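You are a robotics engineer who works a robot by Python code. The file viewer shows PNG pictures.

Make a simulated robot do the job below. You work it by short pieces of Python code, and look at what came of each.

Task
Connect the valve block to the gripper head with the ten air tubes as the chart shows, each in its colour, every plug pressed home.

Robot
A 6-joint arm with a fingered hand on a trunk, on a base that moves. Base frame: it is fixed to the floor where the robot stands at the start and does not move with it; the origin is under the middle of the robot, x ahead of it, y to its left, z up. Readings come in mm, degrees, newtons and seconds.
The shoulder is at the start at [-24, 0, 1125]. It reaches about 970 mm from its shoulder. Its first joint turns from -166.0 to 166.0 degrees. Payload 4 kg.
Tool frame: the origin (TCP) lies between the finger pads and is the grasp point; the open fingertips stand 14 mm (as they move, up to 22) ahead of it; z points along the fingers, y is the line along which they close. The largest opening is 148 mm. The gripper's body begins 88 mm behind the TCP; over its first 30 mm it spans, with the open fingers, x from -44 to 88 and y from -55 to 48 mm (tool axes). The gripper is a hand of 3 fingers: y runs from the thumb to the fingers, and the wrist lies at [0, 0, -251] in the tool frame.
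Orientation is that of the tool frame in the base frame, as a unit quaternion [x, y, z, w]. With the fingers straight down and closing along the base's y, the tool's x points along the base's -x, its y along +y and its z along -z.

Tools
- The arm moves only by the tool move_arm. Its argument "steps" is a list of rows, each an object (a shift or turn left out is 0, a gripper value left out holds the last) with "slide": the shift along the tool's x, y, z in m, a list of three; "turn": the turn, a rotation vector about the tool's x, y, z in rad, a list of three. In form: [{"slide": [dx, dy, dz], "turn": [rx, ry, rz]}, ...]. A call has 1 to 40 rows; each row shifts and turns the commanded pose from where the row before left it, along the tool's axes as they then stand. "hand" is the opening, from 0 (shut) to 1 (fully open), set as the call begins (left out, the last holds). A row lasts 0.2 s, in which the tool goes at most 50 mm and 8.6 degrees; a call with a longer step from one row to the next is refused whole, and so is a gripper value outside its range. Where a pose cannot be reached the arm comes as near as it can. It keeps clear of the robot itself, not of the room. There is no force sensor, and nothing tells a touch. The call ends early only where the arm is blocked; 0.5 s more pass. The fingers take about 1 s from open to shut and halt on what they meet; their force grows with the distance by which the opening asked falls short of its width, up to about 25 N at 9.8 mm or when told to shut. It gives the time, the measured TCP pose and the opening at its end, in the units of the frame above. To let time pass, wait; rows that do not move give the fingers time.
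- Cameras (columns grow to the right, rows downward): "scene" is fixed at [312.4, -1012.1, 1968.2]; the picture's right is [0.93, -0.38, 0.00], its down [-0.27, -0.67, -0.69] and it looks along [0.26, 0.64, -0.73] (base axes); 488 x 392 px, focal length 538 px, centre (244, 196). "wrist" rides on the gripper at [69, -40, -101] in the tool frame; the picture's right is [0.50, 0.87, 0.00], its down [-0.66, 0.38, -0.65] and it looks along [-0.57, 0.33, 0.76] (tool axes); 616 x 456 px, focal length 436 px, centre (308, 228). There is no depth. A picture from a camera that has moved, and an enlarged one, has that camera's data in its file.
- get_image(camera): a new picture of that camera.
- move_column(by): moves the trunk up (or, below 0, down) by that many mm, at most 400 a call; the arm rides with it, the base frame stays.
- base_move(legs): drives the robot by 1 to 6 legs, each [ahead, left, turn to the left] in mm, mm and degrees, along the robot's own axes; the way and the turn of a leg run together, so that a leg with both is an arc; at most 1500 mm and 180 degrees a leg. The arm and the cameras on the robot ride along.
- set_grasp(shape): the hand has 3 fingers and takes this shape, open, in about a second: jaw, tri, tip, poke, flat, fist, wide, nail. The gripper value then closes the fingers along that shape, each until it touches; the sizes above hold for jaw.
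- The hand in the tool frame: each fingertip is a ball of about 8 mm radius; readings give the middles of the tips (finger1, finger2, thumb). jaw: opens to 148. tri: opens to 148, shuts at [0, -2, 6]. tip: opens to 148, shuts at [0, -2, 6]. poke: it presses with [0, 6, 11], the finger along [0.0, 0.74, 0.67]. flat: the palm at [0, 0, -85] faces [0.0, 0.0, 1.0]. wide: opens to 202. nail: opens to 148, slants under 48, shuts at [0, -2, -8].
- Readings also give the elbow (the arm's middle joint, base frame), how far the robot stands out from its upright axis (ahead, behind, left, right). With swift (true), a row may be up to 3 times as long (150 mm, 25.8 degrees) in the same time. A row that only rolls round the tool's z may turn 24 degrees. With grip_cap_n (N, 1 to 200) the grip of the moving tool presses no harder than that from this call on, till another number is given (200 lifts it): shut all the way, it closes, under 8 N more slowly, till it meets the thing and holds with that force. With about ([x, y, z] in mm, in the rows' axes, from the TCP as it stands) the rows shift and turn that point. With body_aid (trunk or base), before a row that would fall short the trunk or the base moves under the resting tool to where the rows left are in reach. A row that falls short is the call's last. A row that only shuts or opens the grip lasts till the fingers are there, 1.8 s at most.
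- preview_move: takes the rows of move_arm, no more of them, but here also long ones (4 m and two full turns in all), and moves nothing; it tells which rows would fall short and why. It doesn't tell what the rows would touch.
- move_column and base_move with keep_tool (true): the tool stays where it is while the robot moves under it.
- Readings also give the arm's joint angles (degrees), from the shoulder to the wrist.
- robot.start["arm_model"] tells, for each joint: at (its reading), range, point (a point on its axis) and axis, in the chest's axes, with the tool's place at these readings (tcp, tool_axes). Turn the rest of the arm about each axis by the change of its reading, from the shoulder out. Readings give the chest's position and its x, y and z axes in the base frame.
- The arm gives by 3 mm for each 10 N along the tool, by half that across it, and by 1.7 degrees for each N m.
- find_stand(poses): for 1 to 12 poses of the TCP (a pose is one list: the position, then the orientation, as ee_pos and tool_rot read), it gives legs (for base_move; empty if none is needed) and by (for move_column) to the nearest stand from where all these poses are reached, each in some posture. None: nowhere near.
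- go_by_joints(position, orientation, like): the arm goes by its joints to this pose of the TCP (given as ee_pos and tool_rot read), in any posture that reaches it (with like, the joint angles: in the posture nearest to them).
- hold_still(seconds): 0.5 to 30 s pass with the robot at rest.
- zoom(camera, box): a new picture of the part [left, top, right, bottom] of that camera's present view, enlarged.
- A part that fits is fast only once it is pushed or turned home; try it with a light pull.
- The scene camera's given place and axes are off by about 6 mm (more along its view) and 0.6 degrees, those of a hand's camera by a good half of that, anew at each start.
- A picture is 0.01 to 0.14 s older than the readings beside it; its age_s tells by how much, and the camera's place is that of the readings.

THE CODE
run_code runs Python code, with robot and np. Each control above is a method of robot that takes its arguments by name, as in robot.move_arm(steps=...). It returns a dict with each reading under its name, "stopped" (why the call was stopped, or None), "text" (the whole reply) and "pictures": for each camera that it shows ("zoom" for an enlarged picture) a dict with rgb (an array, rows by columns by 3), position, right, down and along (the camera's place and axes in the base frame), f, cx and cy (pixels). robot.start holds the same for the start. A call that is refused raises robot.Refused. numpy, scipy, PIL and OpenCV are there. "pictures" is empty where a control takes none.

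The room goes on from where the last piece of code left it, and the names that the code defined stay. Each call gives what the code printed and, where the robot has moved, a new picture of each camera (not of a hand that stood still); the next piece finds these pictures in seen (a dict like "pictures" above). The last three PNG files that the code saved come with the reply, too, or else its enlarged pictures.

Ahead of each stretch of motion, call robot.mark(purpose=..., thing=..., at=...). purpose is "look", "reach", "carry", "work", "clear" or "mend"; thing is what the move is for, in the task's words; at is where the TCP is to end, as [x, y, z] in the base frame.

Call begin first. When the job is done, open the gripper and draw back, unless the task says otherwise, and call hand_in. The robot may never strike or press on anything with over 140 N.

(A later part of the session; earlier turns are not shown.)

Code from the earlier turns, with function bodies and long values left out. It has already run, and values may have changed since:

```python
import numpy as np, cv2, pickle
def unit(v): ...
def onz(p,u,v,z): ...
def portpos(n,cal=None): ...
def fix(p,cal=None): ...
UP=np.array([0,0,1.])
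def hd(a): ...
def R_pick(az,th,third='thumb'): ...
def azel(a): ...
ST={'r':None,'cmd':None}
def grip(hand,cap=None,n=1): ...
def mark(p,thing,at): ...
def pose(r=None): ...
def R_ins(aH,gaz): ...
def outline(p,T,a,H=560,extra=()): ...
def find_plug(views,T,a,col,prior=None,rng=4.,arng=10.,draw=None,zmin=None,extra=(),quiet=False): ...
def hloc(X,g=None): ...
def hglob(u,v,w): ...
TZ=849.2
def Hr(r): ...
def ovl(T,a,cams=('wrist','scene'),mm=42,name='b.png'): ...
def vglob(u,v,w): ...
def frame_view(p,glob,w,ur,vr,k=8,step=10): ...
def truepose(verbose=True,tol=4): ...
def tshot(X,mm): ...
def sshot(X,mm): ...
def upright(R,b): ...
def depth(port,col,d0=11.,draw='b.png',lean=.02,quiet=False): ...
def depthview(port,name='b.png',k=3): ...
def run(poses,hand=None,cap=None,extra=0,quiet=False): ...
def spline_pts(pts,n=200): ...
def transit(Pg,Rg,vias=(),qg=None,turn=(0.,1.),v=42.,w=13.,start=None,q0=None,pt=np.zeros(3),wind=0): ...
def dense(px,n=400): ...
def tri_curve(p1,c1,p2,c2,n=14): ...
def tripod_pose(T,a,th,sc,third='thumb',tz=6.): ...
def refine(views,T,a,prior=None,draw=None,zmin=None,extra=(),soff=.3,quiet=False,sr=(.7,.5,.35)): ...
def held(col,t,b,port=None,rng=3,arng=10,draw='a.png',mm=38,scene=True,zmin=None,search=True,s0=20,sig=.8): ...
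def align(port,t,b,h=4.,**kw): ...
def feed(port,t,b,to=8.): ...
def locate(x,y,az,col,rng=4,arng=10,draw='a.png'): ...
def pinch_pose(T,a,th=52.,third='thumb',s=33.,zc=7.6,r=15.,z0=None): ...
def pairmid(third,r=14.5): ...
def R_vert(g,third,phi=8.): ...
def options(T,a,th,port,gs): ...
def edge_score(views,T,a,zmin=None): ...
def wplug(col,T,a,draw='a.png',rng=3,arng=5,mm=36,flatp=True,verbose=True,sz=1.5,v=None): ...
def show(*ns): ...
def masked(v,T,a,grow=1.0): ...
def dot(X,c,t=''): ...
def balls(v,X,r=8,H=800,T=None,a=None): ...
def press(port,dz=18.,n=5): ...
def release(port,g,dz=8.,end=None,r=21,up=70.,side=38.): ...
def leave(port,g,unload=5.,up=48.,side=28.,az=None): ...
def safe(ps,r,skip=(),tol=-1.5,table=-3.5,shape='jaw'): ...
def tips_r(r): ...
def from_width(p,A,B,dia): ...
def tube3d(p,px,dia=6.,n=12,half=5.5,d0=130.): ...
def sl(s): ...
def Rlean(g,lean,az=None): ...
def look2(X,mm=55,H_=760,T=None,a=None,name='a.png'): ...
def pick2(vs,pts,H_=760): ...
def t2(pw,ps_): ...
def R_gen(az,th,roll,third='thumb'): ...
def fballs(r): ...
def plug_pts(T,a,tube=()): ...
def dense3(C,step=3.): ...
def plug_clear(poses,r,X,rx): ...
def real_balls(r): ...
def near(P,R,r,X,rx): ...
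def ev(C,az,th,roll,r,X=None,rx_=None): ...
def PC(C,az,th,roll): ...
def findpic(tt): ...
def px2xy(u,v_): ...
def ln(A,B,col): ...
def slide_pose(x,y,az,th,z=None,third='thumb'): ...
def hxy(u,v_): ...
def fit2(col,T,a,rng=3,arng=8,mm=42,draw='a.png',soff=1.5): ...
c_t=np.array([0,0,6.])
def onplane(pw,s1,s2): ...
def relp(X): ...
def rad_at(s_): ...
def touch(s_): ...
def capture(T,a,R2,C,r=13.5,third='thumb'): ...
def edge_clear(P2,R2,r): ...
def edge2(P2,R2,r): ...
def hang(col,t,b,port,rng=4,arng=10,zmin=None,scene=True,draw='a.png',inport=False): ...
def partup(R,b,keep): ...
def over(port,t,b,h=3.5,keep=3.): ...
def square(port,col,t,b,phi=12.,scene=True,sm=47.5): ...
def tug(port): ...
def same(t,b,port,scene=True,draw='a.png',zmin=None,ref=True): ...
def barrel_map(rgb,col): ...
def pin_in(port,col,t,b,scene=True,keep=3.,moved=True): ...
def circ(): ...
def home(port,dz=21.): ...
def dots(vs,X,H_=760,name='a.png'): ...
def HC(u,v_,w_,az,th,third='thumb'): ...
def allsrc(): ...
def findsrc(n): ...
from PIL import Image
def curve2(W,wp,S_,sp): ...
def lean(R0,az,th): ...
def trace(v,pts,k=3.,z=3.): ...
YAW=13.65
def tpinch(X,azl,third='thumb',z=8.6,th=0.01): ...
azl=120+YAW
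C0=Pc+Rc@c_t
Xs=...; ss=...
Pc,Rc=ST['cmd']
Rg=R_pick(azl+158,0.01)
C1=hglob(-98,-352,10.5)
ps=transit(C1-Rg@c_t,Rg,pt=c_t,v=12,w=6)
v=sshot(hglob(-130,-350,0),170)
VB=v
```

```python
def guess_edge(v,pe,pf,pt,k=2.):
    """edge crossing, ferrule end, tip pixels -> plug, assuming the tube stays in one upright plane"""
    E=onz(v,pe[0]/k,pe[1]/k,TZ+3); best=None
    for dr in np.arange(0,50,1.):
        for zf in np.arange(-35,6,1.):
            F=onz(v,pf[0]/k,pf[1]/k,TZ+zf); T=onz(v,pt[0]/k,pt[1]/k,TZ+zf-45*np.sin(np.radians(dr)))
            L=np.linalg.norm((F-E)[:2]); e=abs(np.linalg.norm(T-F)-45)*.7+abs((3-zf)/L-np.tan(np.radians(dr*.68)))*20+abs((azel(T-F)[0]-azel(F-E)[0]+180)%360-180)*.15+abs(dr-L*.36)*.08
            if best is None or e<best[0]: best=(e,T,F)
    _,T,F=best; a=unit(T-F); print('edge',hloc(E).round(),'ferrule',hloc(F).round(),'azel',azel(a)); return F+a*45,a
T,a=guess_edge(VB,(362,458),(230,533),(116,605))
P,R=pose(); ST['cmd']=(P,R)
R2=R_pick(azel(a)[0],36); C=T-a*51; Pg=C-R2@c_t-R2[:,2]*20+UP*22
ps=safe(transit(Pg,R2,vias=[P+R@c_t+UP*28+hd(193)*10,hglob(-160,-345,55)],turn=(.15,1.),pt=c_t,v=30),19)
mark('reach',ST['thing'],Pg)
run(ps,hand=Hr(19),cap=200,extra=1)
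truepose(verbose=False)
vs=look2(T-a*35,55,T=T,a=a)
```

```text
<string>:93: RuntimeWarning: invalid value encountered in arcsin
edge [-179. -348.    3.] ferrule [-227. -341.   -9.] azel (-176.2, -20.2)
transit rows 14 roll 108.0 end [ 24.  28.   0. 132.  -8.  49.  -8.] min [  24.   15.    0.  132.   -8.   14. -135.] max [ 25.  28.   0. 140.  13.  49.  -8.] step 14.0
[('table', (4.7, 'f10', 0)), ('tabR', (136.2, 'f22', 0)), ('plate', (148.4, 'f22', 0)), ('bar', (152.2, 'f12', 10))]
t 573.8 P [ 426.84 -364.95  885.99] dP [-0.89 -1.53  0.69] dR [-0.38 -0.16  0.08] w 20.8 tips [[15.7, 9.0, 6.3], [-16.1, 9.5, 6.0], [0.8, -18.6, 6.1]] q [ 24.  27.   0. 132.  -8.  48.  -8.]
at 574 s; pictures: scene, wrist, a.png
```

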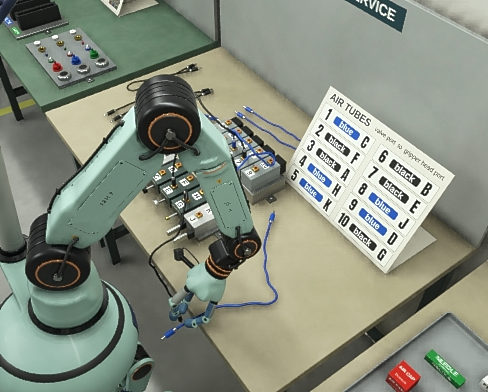

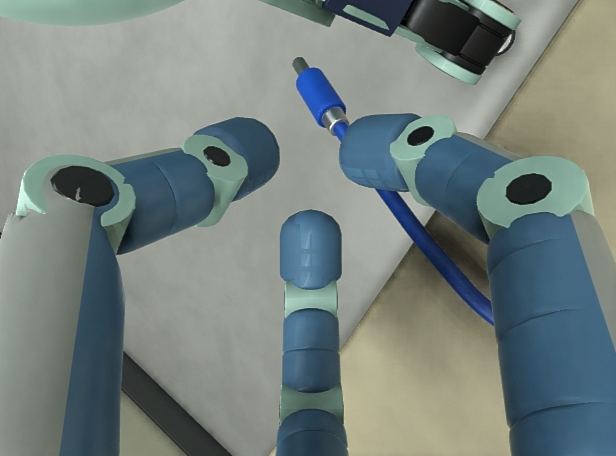

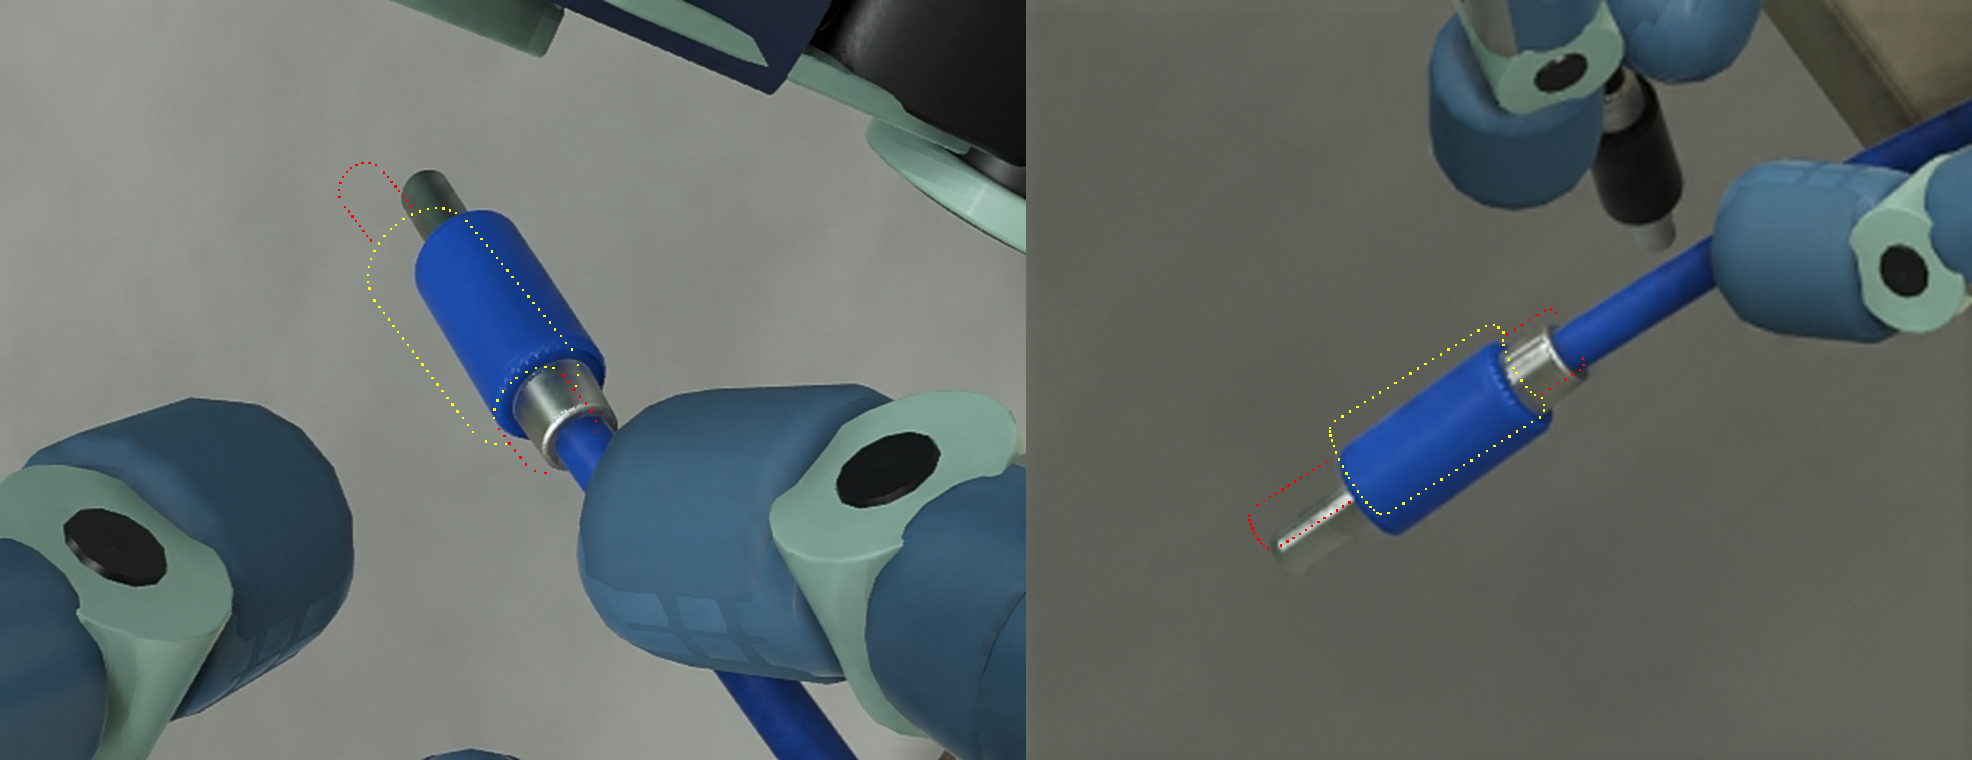

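```python
T,a=fit2('blue',T,a,rng=7,arng=12)
for th in (22,25,28,31,34):
    R2=R_pick(azel(a)[0],th); n=unit(UP-a*a[2])
    for s_,dn in ((50,0),(50,-1.5)):
        C=T-a*s_+n*dn; print(th,s_,dn,'phi',np.degrees(np.arccos(R2[:,2]@a)).round(),capture(T,a,R2,C),edge2(C-R2@c_t,R2,13.5),edge2(C-R2@c_t,R2,17))
```

```text
refined [ 366.73 -366.6   814.91] (-177.9, -27.4) n 317 inl 218 med 0.068 off [-0.37 -0.46] sd [0.13 0.13 0.31]
tip H [-266.4 -332.9  -34.3] (-177.9, -27.4) s50 [-222.9 -341.8  -11.3]
f1: s 84.0 lat -15.2 up 24.8 z 26.3 | f2: s 85.5 lat 16.6 up 24.2 z 26.5 | th: s 72.2 lat 0.3 up 49.4 z 42.7 r [18.1 18.7 18.6] tz [6.3 6.  6.1]
22 50 0 phi 41.0 (np.float64(1.5355059787092475), array([54.39, 54.4 , 41.21])) [ 6.5 16. ] [ 4.8 15. ]
22 50 -1.5 phi 41.0 (np.float64(1.535505978709244), array([54.39, 54.4 , 41.21])) [ 5.  14.6] [ 3.3 13.6]
25 50 0 phi 38.0 (np.float64(2.469870042070969), array([54.12, 54.13, 41.75])) [ 4.5 13.8] [ 2.8 12.8]
25 50 -1.5 phi 38.0 (np.float64(2.469870042070969), array([54.12, 54.13, 41.75])) [ 3.1 12.5] [ 1.4 11.5]
28 50 0 phi 35.0 (np.float64(3.4295040596527446), array([53.83, 53.84, 42.33])) [ 2.6 11.6] [ 0.8 10.6]
28 50 -1.5 phi 35.0 (np.float64(3.429504059652734), array([53.83, 53.84, 42.33])) [ 1.2 10.2] [-0.6  9.2]
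31 50 0 phi 32.0 (np.float64(4.428587914511338), array([53.54, 53.55, 42.92])) [0.7 9.2] [-1.1  8.2]
31 50 -1.5 phi 32.0 (np.float64(4.428587914511329), array([53.54, 53.55, 42.92])) [-0.7  7.8] [-2.6  6.8]
34 50 0 phi 29.0 (np.float64(5.4889129882795356), array([53.23, 53.24, 43.53])) [-1.2  6.8] [-3.   5.8]
34 50 -1.5 phi 29.0 (np.float64(5.488912988279527), array([53.23, 53.24, 43.53])) [-2.5  5.4] [-4.4  4.4]
at 574 s; pictures: a.png
```

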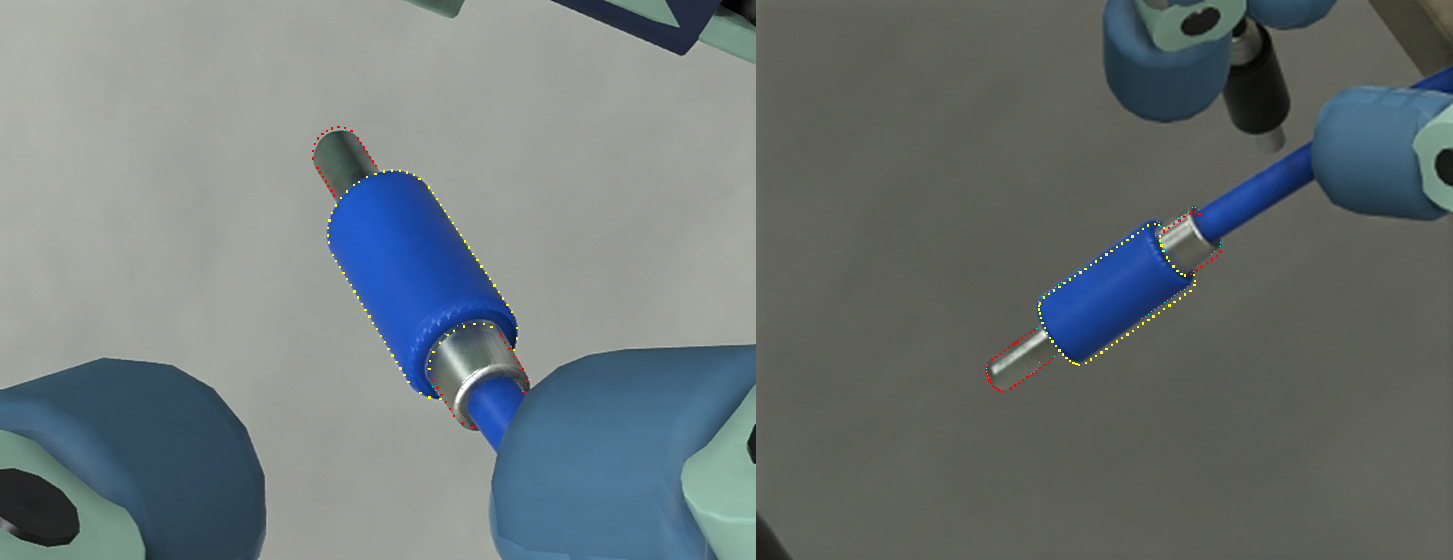

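```python
R2=R_pick(186,29); C=T-a*50.5
print(capture(T,a,R2,C),edge2(C-R2@c_t,R2,17),np.degrees(np.arccos(R2[:,2]@a)))
P,R=pose(); ST['cmd']=(P,R)
ps=transit(C-R2@c_t,R2,vias=[C+UP*16+hd(6)*4],pt=c_t,v=10,w=5)
Xp_,rx=plug_pts(T,a) if True else None
print([near(p[0],p[1],18,Xp_,rx)[:2] for p in ps])
run(ps,hand=Hr(17),extra=1)
truepose(verbose=False); T,a=fit2('blue',T,a,rng=2,arng=5); print('centre off',(circ()-(T-a*50.5))@np.array([a,hd(azel(a)[0]+90),unit(UP-a*a[2])]).T)
```

```text
(np.float64(4.178247989673153), array([53.52, 54.94, 43.05])) [1.3 7.6] 33.75011164570329
transit rows 7 roll -2.0 end [ 25.  30.   0. 138. -11.  33.  -8.] min [ 24.  27.   0. 132. -11.  33.  -8.] max [ 25.  30.   0. 138.  -8.  48.  -8.] step 3.0
[(34.2, 'f10'), (27.7, 'f10'), (21.2, 'f10'), (15.4, 'f10'), (10.7, 'th0'), (3.4, 'th0'), (0.8, 'th0')]
t 576.3 P [ 414.98 -365.18  843.1 ] dP [ 0.53 -0.5  -0.26] dR [0.16 0.23 0.14] w 17.7 tips [[14.9, 8.5, 5.7], [-14.5, 8.1, 5.8], [-0.4, -17.4, 6.6]] q [ 25.  30.   0. 138. -10.  33.  -8.]
refined [ 367.69 -366.49  814.73] (-177.3, -28.6) n 215 inl 161 med 0.051 off [-1.07 -0.04] sd [0.13 0.19 0.39]
tip H [-265.5 -333.   -34.5] (-177.3, -28.6) s50 [-222.4 -341.3  -10.5]
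f1: s 54.0 lat -14.3 up -7.5 z -15.2 | f2: s 55.2 lat 15.1 up -8.1 z -15.2 | th: s 40.3 lat 2.4 up 13.4 z -3.4 r [17.2 16.6 17.4] tz [5.7 5.8 6.6]
centre off [ 0.67  0.93 -0.69]
at 576 s; pictures: scene, wrist, a.png
```

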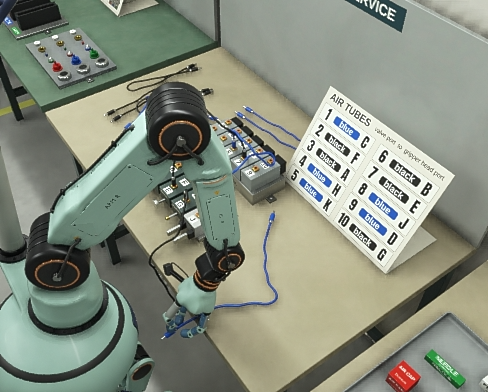

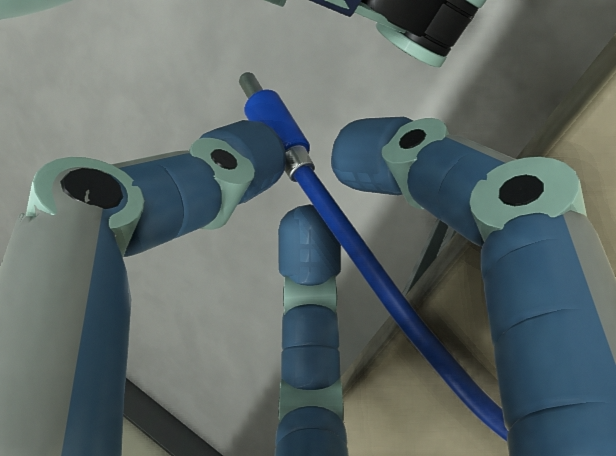

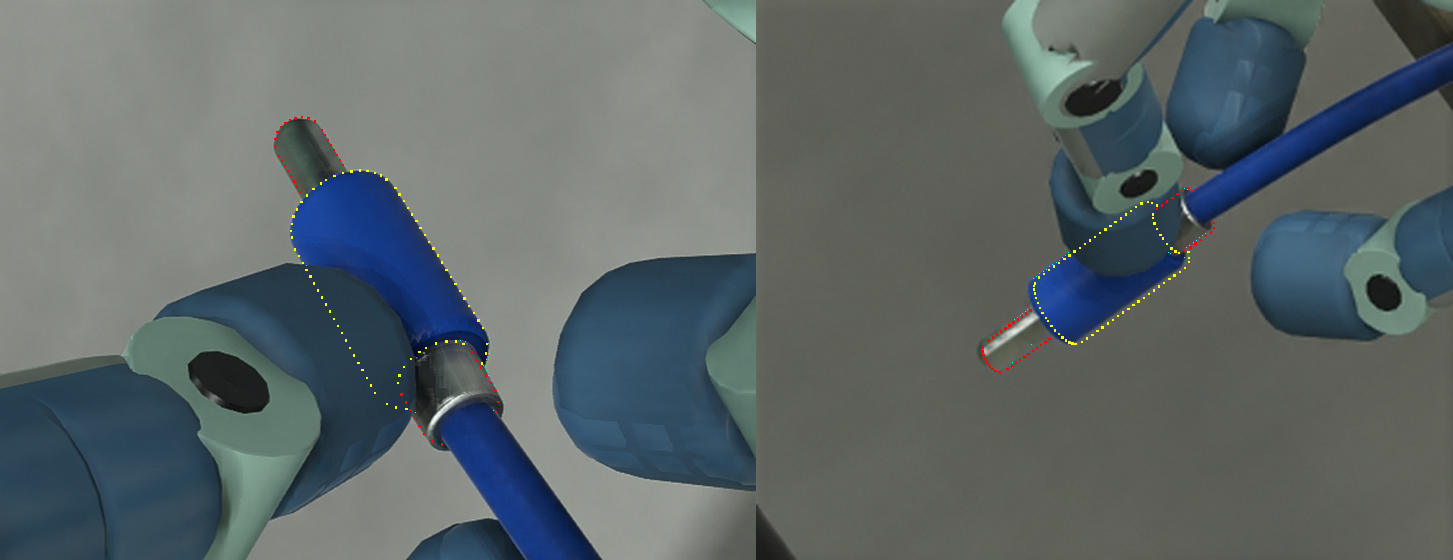

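```python
grip(0,14)
truepose(verbose=False); T,a=fit2('blue',T,a,rng=3,arng=14)
P,R=pose(); t=R.T@(T-P); b=R.T@a; print(t,b,np.degrees(np.arccos(b[2])))
v=sshot(hglob(170,-90,120),130); Image.fromarray(v['rgb']).resize((976,784),Image.LANCZOS).save('b.png')
```

```text
t 577.4 P [ 414.94 -365.14  843.05] dP [ 0.49 -0.47 -0.31] dR [0.12 0.27 0.09] w 0.0 tips [[9.1, 3.1, 9.0], [-9.7, 3.5, 9.0], [0.1, -9.4, 6.3]] q [ 25.  30.   0. 138. -10.  33.  -8.]
refined [ 369.98 -372.16  803.1 ] (-170.4, -36.3) n 235 inl 172 med 0.059 off [-0.86 -0.5 ] sd [0.14 0.2  0.41]
tip H [-264.6 -339.   -46.1] (-170.4, -36.3) s50 [-224.4 -341.9  -16.5]
f1: s 53.9 lat -8.6 up -1.6 z -15.5 | f2: s 53.1 lat 10.1 up -1.4 z -15.7 | th: s 50.7 lat -0.2 up 11.2 z -7.0 r [ 9.6 10.3  9.4] tz [9.  9.  6.3]
[ -2.32 -20.14  57.07] [-0.05 -0.41  0.91] 24.52715280483023
at 578 s; pictures: scene, wrist, a.png, b.png
```

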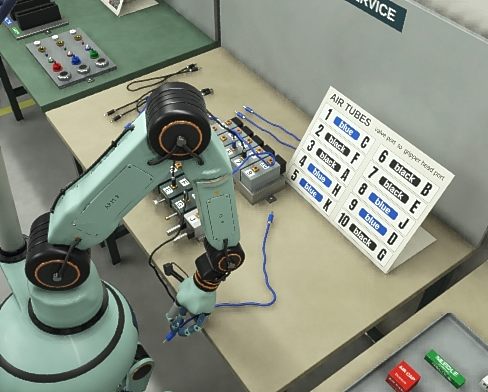

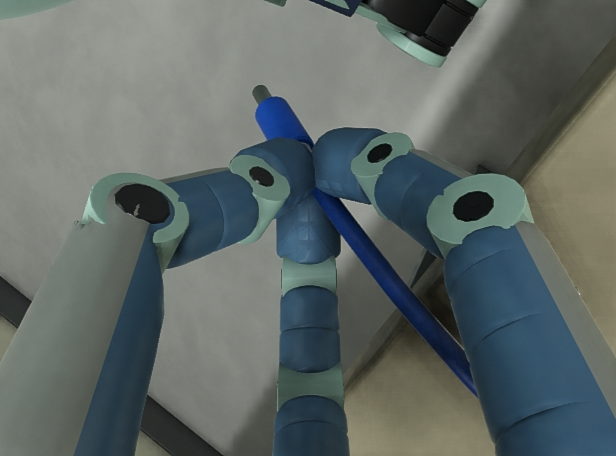

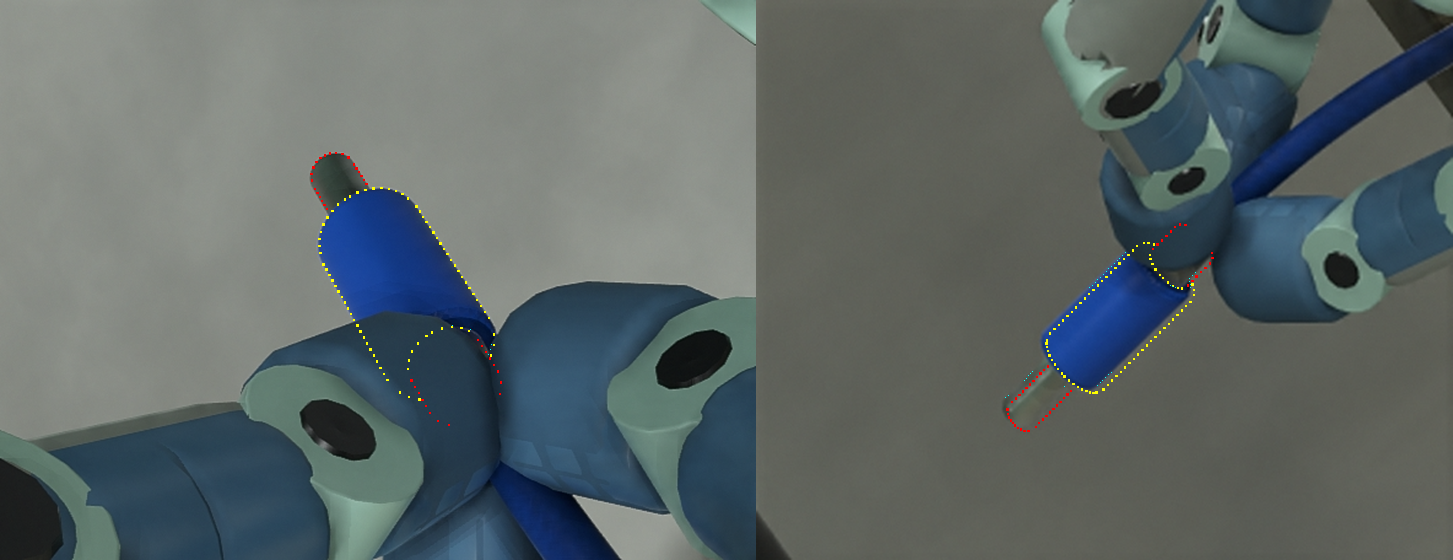

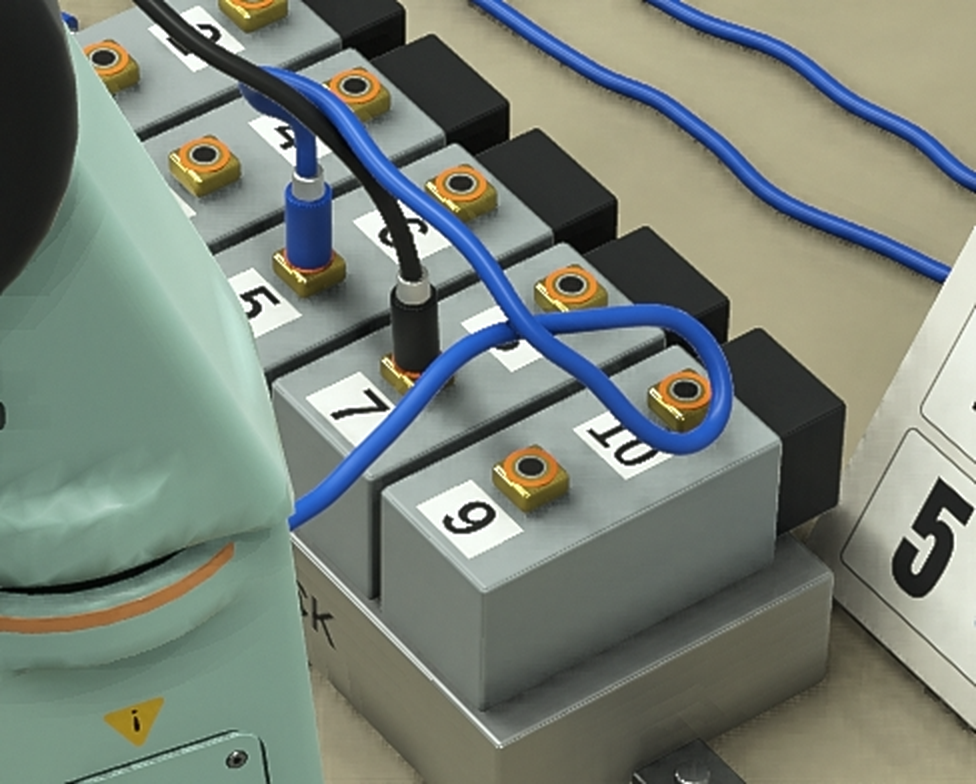

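```python
P,R=pose(); ST['cmd']=(P,R)
R1=R_pick(200,4); C1=hglob(-115,-290,400)
ps=transit(C1-R1@c_t,R1,vias=[hglob(-215,-343,70),hglob(-150,-325,240)],pt=c_t,v=40)
safe(ps,10)
mark('carry',ST['thing'],portpos('D')+UP*70)
run(ps,extra=1)
```

```text
transit rows 15 roll -14.0 end [ 16. -20.   0. 109.   1.  88. -23.] min [ 16. -20.   0. 109. -10.  33. -24.] max [ 26.  30.   0. 140.   1.  88.  -8.] step 7.0
[('table', (7.4, 'f11', 0)), ('bar', (144.3, 'cam', 0)), ('carrier', (160.3, 'cam', 0)), ('mod', (165.5, 'cam', 0))]
t 581.6 P [ 506.08 -287.89 1253.98] dP [ 1.93  1.17 -1.21] dR [ 0.09 -0.11  0.12] w 0.0 tips [[7.0, 2.0, 7.4], [-8.8, 2.9, 8.0], [-0.6, -5.8, 4.4]] q [ 16. -20.   0. 109.   0.  88. -22.]
at 583 s; pictures: scene, wrist
```

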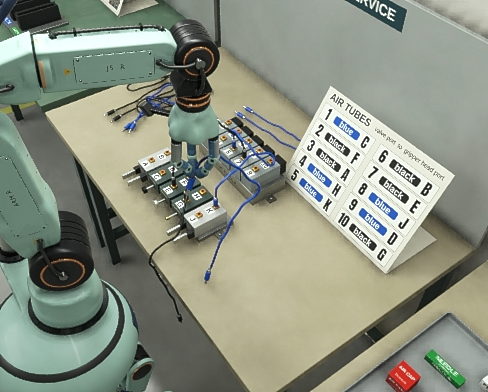

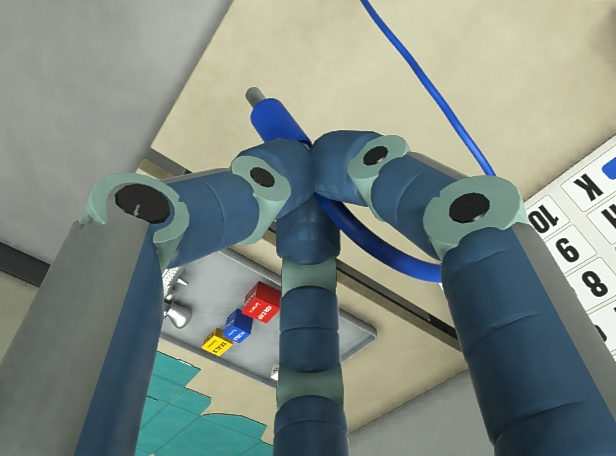

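```python
z=robot.zoom(camera='scene',box=[130,130,330,291])['pictures']['zoom']; Image.fromarray(z['rgb']).resize((976,784),Image.LANCZOS).save('a.png'); ZZ=fix(z)
for zz in (0,30,60,100,140): print(hloc(onz(ZZ,(207-130)*2.44,(283-130)*2.44,TZ+zz)).round())
truepose(verbose=False); P,R=pose(); T,a=P+R@t,R@b
T,a=find_plug([tshot(T-a*20,40)],T,a,'blue',rng=4,arng=14,quiet=True,prior=lambda t_,a_:list(((t_.T-50*a_.T)-(P+R@(t-50*b))).T/1.)); outline(tshot(T-a*20,40),T,a).save('b.png'); t=R.T@(T-P); b=R.T@a; print(t,b)
```

```text
[-105. -283.    0.]
[-114. -300.   30.]
[-124. -318.   60.]
[-137. -342.  100.]
[-150. -366.  140.]
[ -4.15 -22.03  56.77] [-0.07 -0.47  0.88]
at 586 s; pictures: a.png, b.png
```

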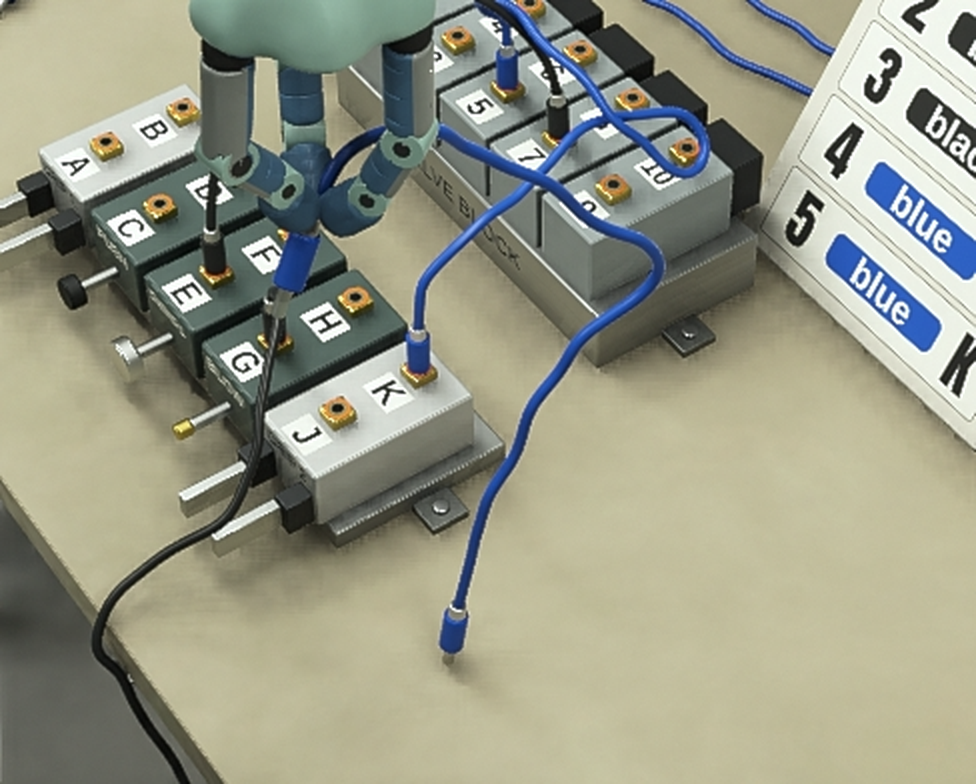

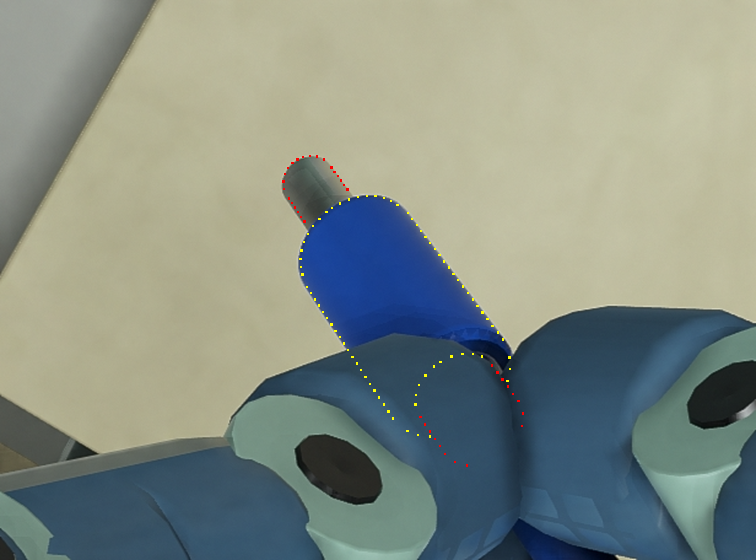

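```python
P,R=pose(); ST['cmd']=(P,R)
RD=R_ins(b,160+YAW); R1=R_pick(340+YAW,0.01); R1=lean(R1,160+YAW,12)
C1=hglob(-205,110,270)
ps=transit(C1-R1@c_t,R1,vias=[hglob(-175,-215,455),hglob(-212,-60,455),hglob(-218,85,390)],pt=c_t,v=36,turn=(0.,.85))
safe(ps,10)
mark('carry',ST['thing'],portpos('D')+UP*70)
run(ps,extra=1)
```

```text
transit rows 20 roll -154.0 end [ -57.   -0.    0.  114.    6.   65. -106.] min [ -58.  -29.    0.  105.    0.   65. -106.] max [ 16.  -0.   0. 114.   6. 101. -22.] step 10.0
[('bar', (232.6, 'th0', 19)), ('knobs', (236.3, 'th0', 19)), ('mod', (240.6, 'th0', 19)), ('carrier', (243.7, 'th0', 19))]
t 589.9 P [ 320.37   77.16 1124.7 ] dP [-2.75 -0.96 -0.37] dR [-0.03  0.02 -0.22] w 0.0 tips [[5.6, 4.2, 7.2], [-9.0, 2.8, 8.5], [-0.6, -5.8, 4.4]] q [ -58.   -0.    0.  114.    6.   65. -105.]
at 591 s; pictures: scene, wrist
```

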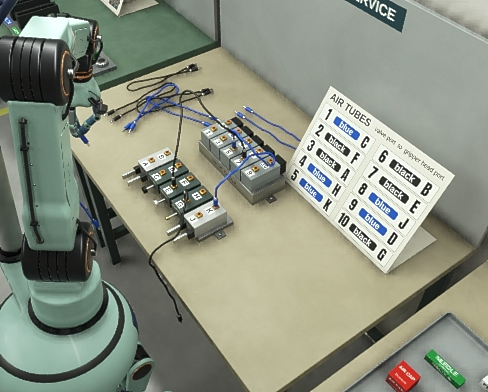

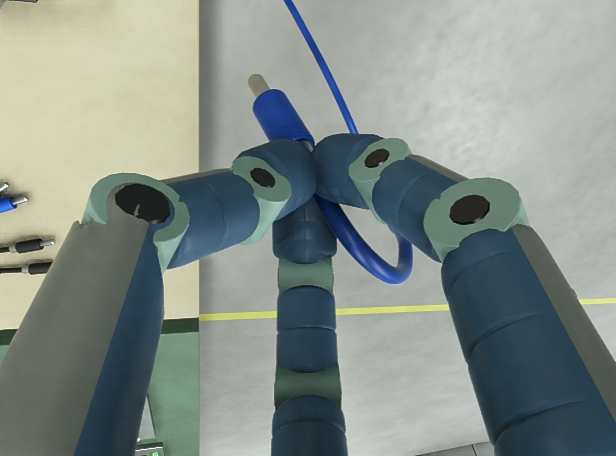

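```python
truepose(verbose=False); P,R=pose(); T,a=P+R@t,R@b
T,a=find_plug([tshot(T-a*20,40)],T,a,'blue',rng=4,arng=14,quiet=True,prior=lambda t_,a_:list(((t_.T-50*a_.T)-(P+R@(t-50*b))).T/1.)); outline(tshot(T-a*20,40),T,a).save('b.png'); t=R.T@(T-P); b=R.T@a; print(t,b,np.degrees(np.arccos(b[2])))
ST['cmd']=(P,R); RD=R_ins(b,160+YAW); q=portpos('D')
ps=transit(q+UP*20-RD@t,RD,vias=[hglob(-110,100,175),hglob(-10,78,120)],pt=t,v=30)
safe(ps,10)
run(ps,extra=1)
t,b=hang('blue',t,b,'D',rng=5,arng=14)
```

```text
[ -1.27 -21.38  59.99] [-0.02 -0.42  0.91] 25.136006952440123
transit rows 12 roll 2.0 end [ -26.   33.    0.   85.   15.   74. -139.] min [ -58.   -0.    0.   85.    6.   65. -139.] max [ -26.   33.    0.  114.   15.   74. -105.] step 5.0
[('fitD', (63.3, 'th0', 11)), ('plugE', (70.7, 'f10', 11)), ('mod', (71.3, 'th0', 11)), ('fitF', (78.7, 'th0', 11))]
t 597.2 P [563.94  86.6  997.85] dP [ 0.72 -0.31  0.02] dR [ 0.24 -0.06  0.21] w 0.0 tips [[5.6, 4.2, 7.2], [-9.0, 2.8, 8.5], [-0.6, -5.8, 4.4]] q [ -26.   33.    0.   85.   15.   74. -139.]
refined [561.47  79.72 940.39] (-66.9, -81.5) n 209 inl 149 med 0.087 off [ 0.37 -0.18] sd [0.17 0.16 0.28]
t [  6.97 -23.31  52.91] b [ 0.12 -0.49  0.86] phi 30.2 tip-port [ 4.26 -8.37 25.96] lean [ 3.31 -7.75]
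at 598 s; pictures: scene, wrist, b.png, a.png
```

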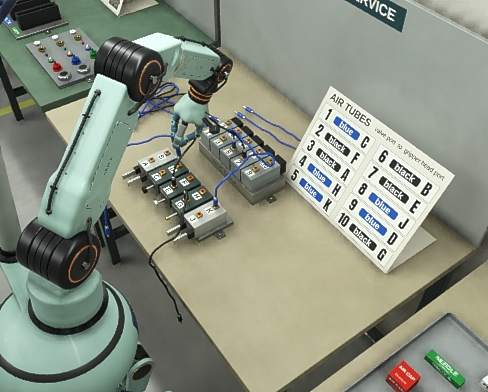

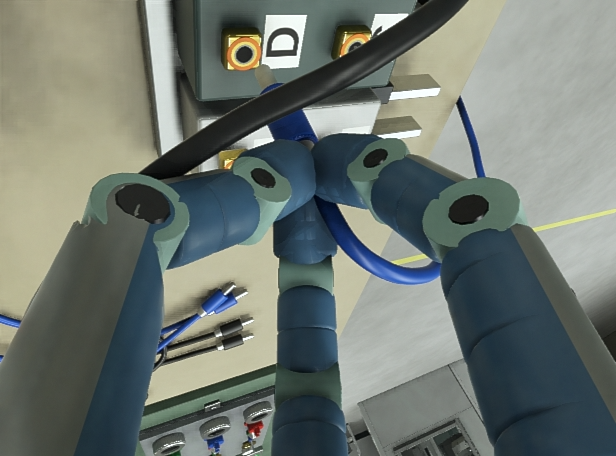

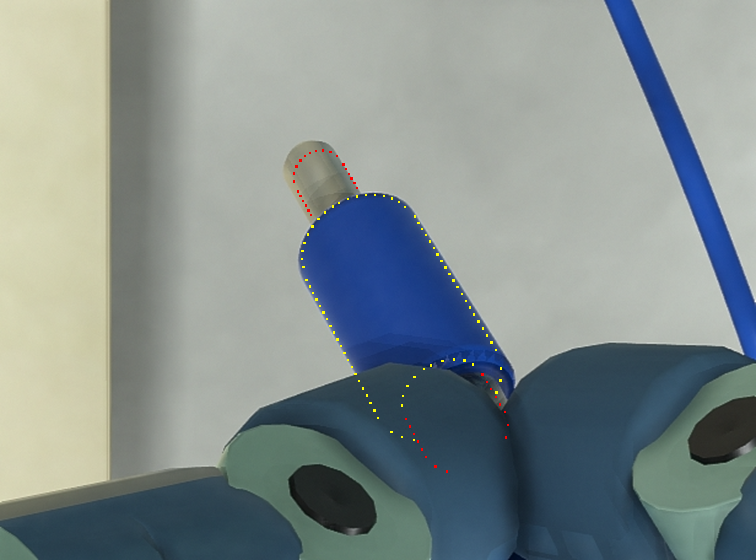

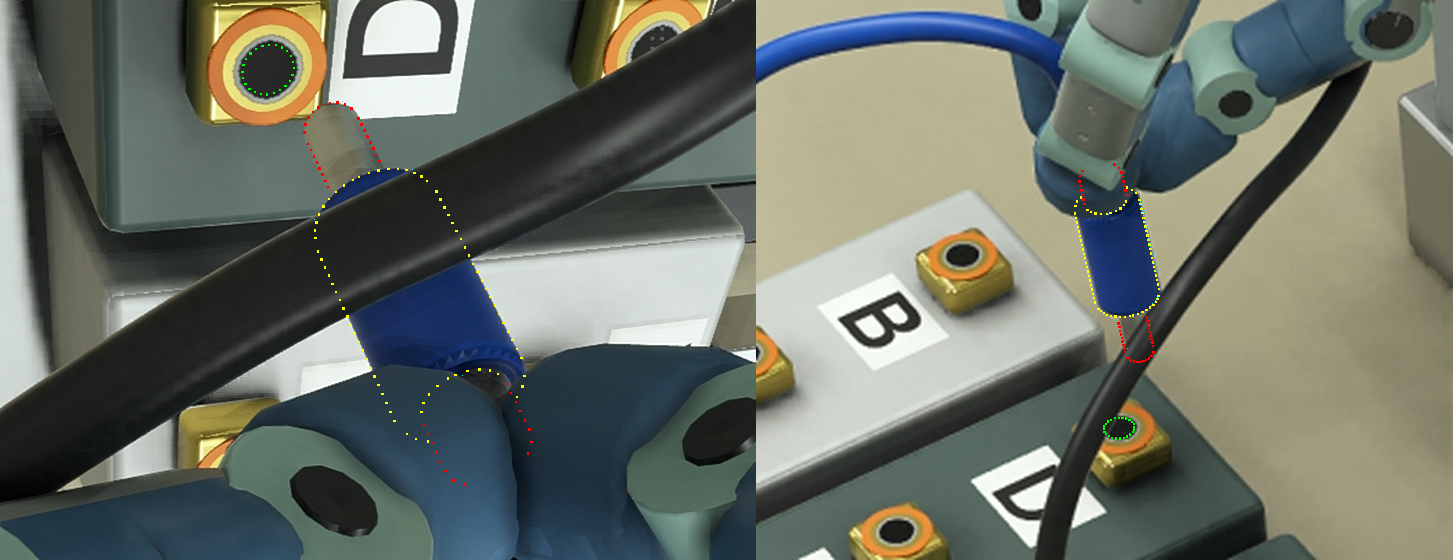

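```python
mark('carry',ST['thing'],portpos('D')+UP*55)
over('D',t,b,h=4.5,keep=3.)
t,b=hang('blue',t,b,'D',rng=2.5,arng=7)
```

```text
transit rows 6 roll -2.0 end [ -24.   35.    0.   87.   21.   70. -146.] min [ -26.   33.    0.   85.   15.   70. -146.] max [ -24.   35.    0.   87.   21.   74. -139.] step 1.0
refined [556.92  87.71 920.76] (-65.4, -84.6) n 185 inl 112 med 0.104 off [0.05 0.01] sd [0.2  0.2  0.29]
t [  8.28 -23.87  51.04] b [ 0.15 -0.51  0.85] phi 32.0 tip-port [-0.29 -0.38  6.33] lean [ 2.24 -4.89]
at 600 s; pictures: scene, wrist, a.png
```

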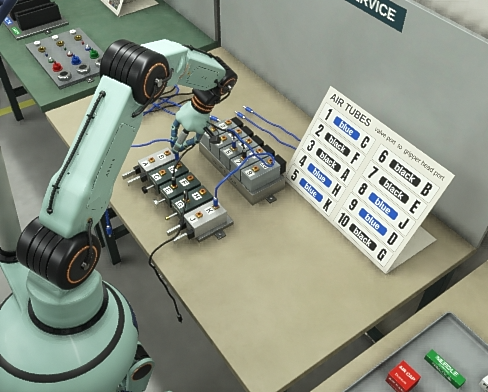

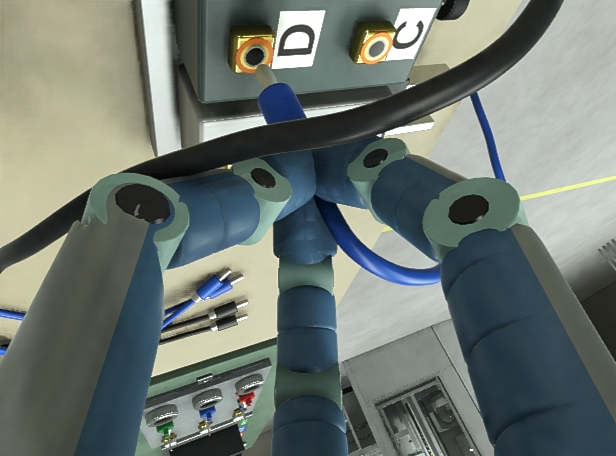

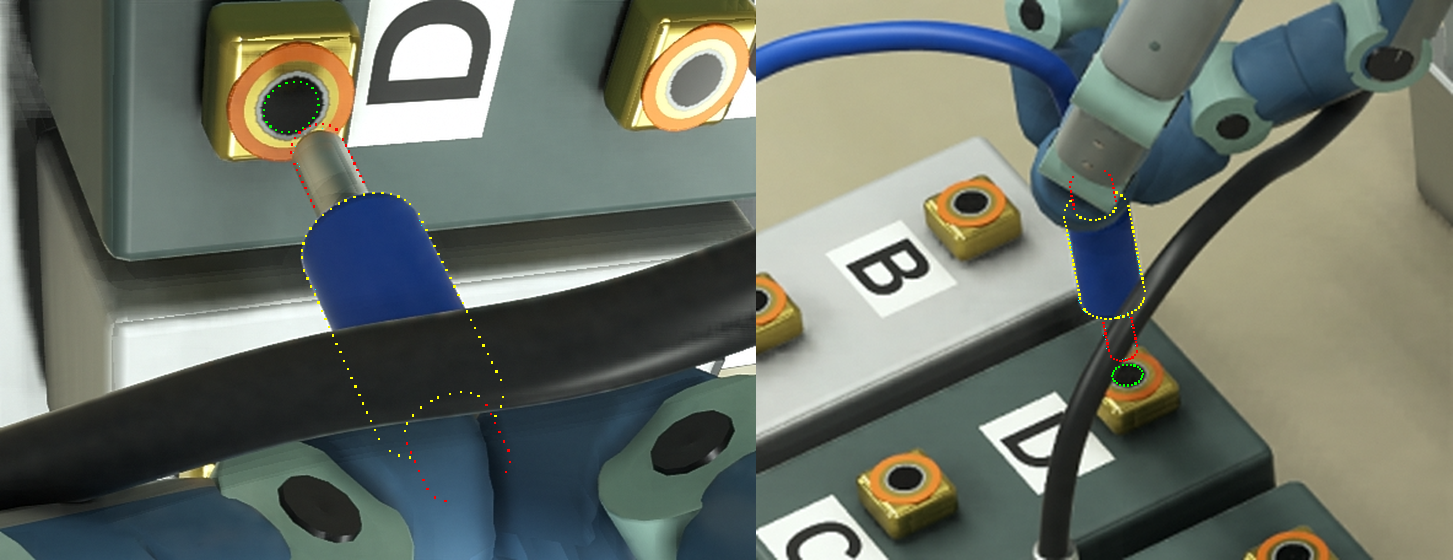

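```python
t,b=pin_in('D','blue',t,b,moved=False)
```

```text
refined [556.99  88.1  907.82] (-67.2, -85.3) n 135 inl 104 med 0.077 off [0.23 0.23] sd [0.2 0.2 0.3]
t [  7.53 -22.94  53.25] b [ 0.14 -0.5   0.85] phi 31.4 tip-port [-0.22  0.02 -6.6 ] lean [ 1.8 -4.3]
at 601 s; pictures: scene, wrist, a.png
```

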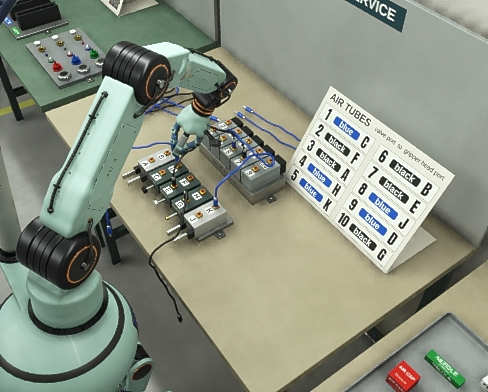

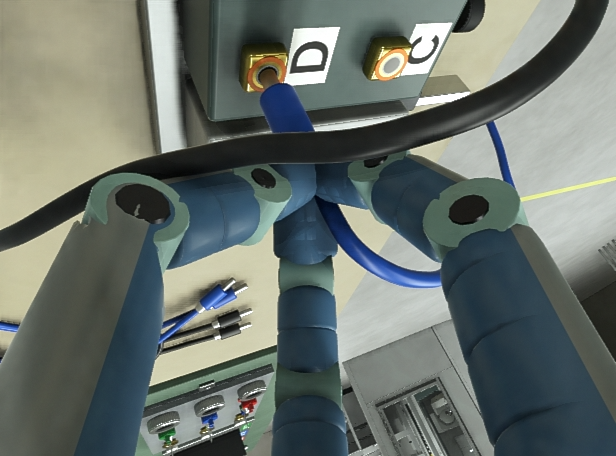

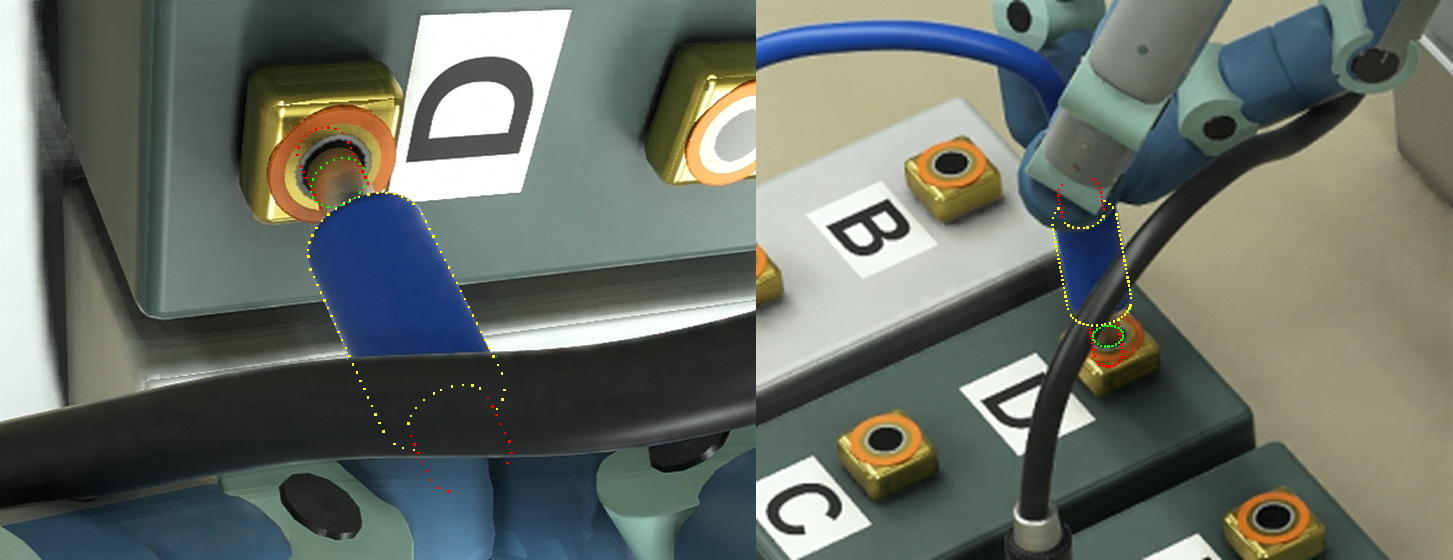

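```python
t,b=square('D','blue',t,b,phi=12)
```

```text
refined [558.78  94.42 909.12] (75.9, -66.6) n 109 inl 73 med 0.1 off [-0.14 -0.05] sd [0.16 0.26 0.46]
t [-2.77 -9.99 55.24] b [-0.34 -0.24  0.91] phi 24.7 tip-port [ 1.57  6.33 -5.3 ] lean [ 5.54 22.06]
at 602 s; pictures: scene, wrist, a.png
```

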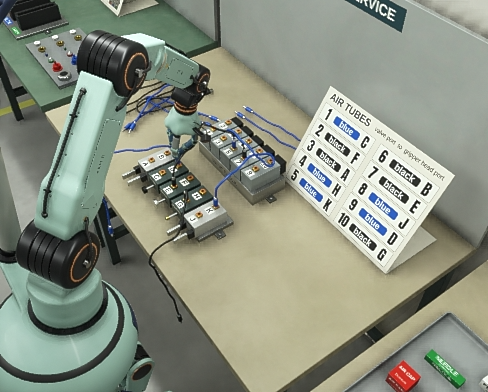

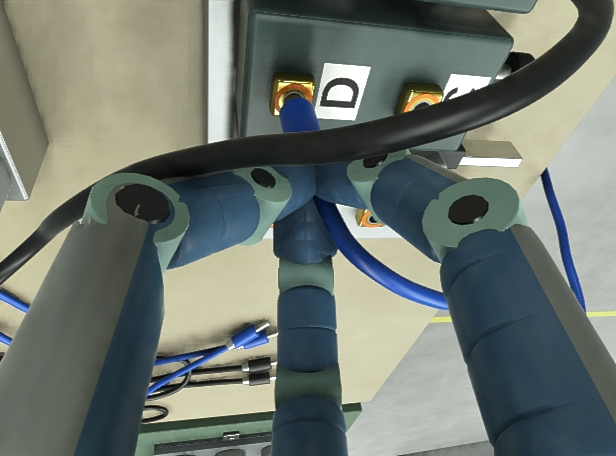

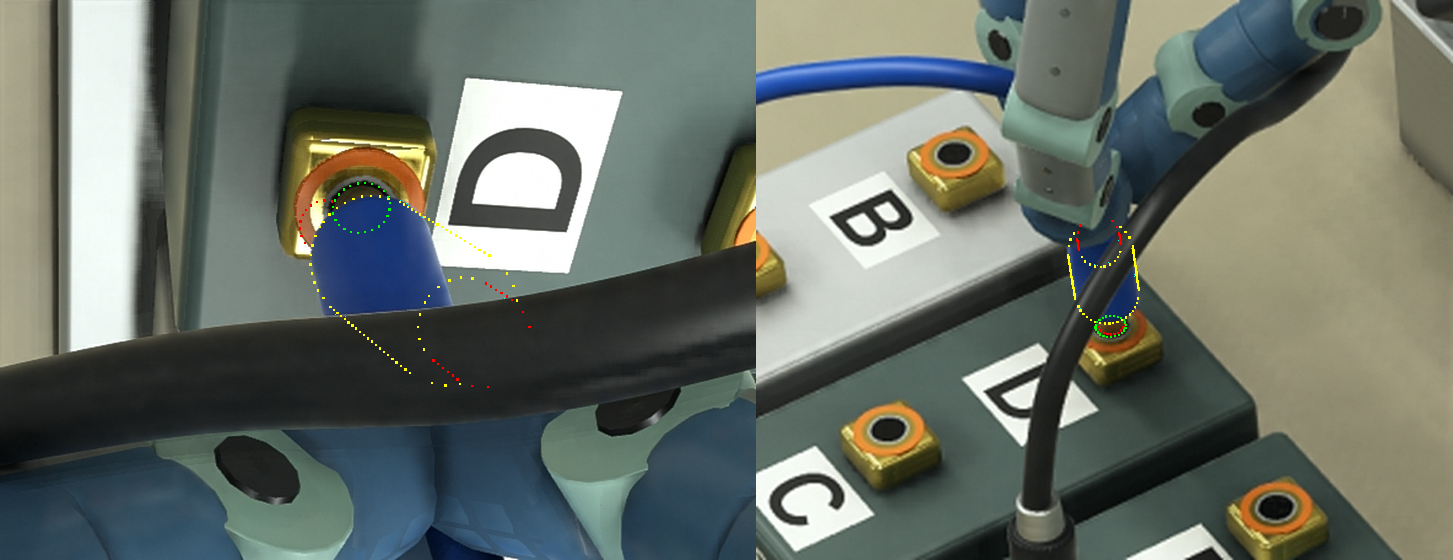

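```python
print(circ()-portpos('D'))
assert np.hypot(*(circ()-portpos('D'))[:2])<4.5
home('D')
```

```text
[ 0.05  2.45 44.4 ]
top [ 0.05  2.45 44.4 ]
t 603.9 P [561.36  87.18 954.19] dP [ 1.89  0.39 10.19] dR [ 0.22 -0.03  0.07] w 0.0 tips [[7.3, 6.4, 6.0], [-9.6, 4.9, 7.5], [0.4, -4.3, 4.0]] q [ -29.   29.    0.   98.    9.   52. -137.]
at 604 s; pictures: scene, wrist, b.png
```

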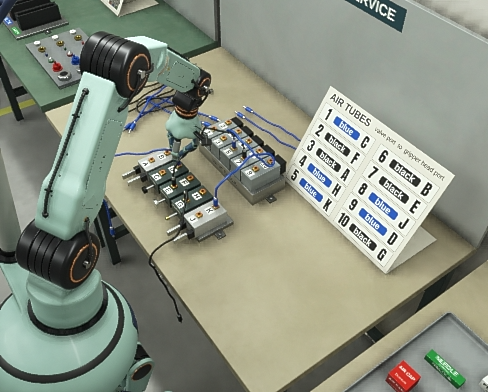

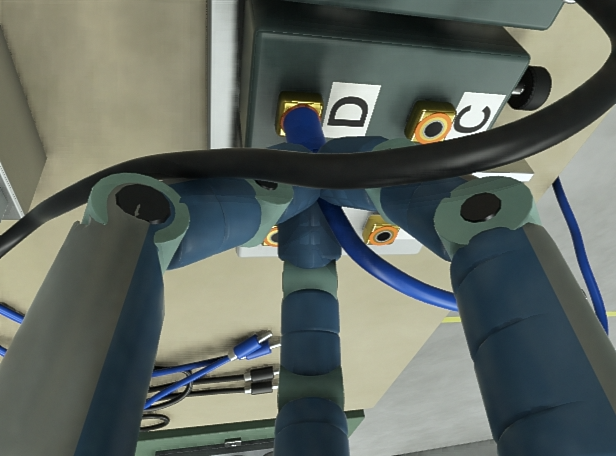

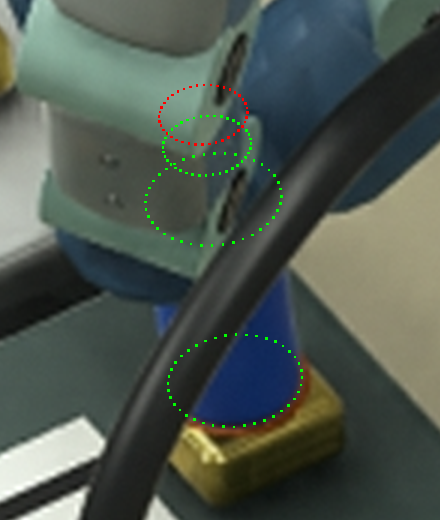

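```python
tug('D')
```

```text
t 605.2 P [560.24  86.19 958.46] dP [ 0.77 -0.59 -0.23] dR [ 0.02 -0.08 -0.08] w 0.0 tips [[6.9, 3.7, 7.3], [-9.8, 2.8, 7.0], [0.5, -6.4, 5.5]] q [ -30.   28.    0.   98.    9.   52. -136.]
t 606.4 P [559.31  86.91 955.44] dP [-0.17  0.13 10.84] dR [ 0.25 -0.03 -0.03] w 0.0 tips [[6.2, 5.1, 7.0], [-9.8, 3.9, 6.6], [-0.7, -5.1, 5.6]] q [ -29.   29.    0.   98.    9.   52. -136.]
at 606 s; pictures: scene, wrist, b.png
```

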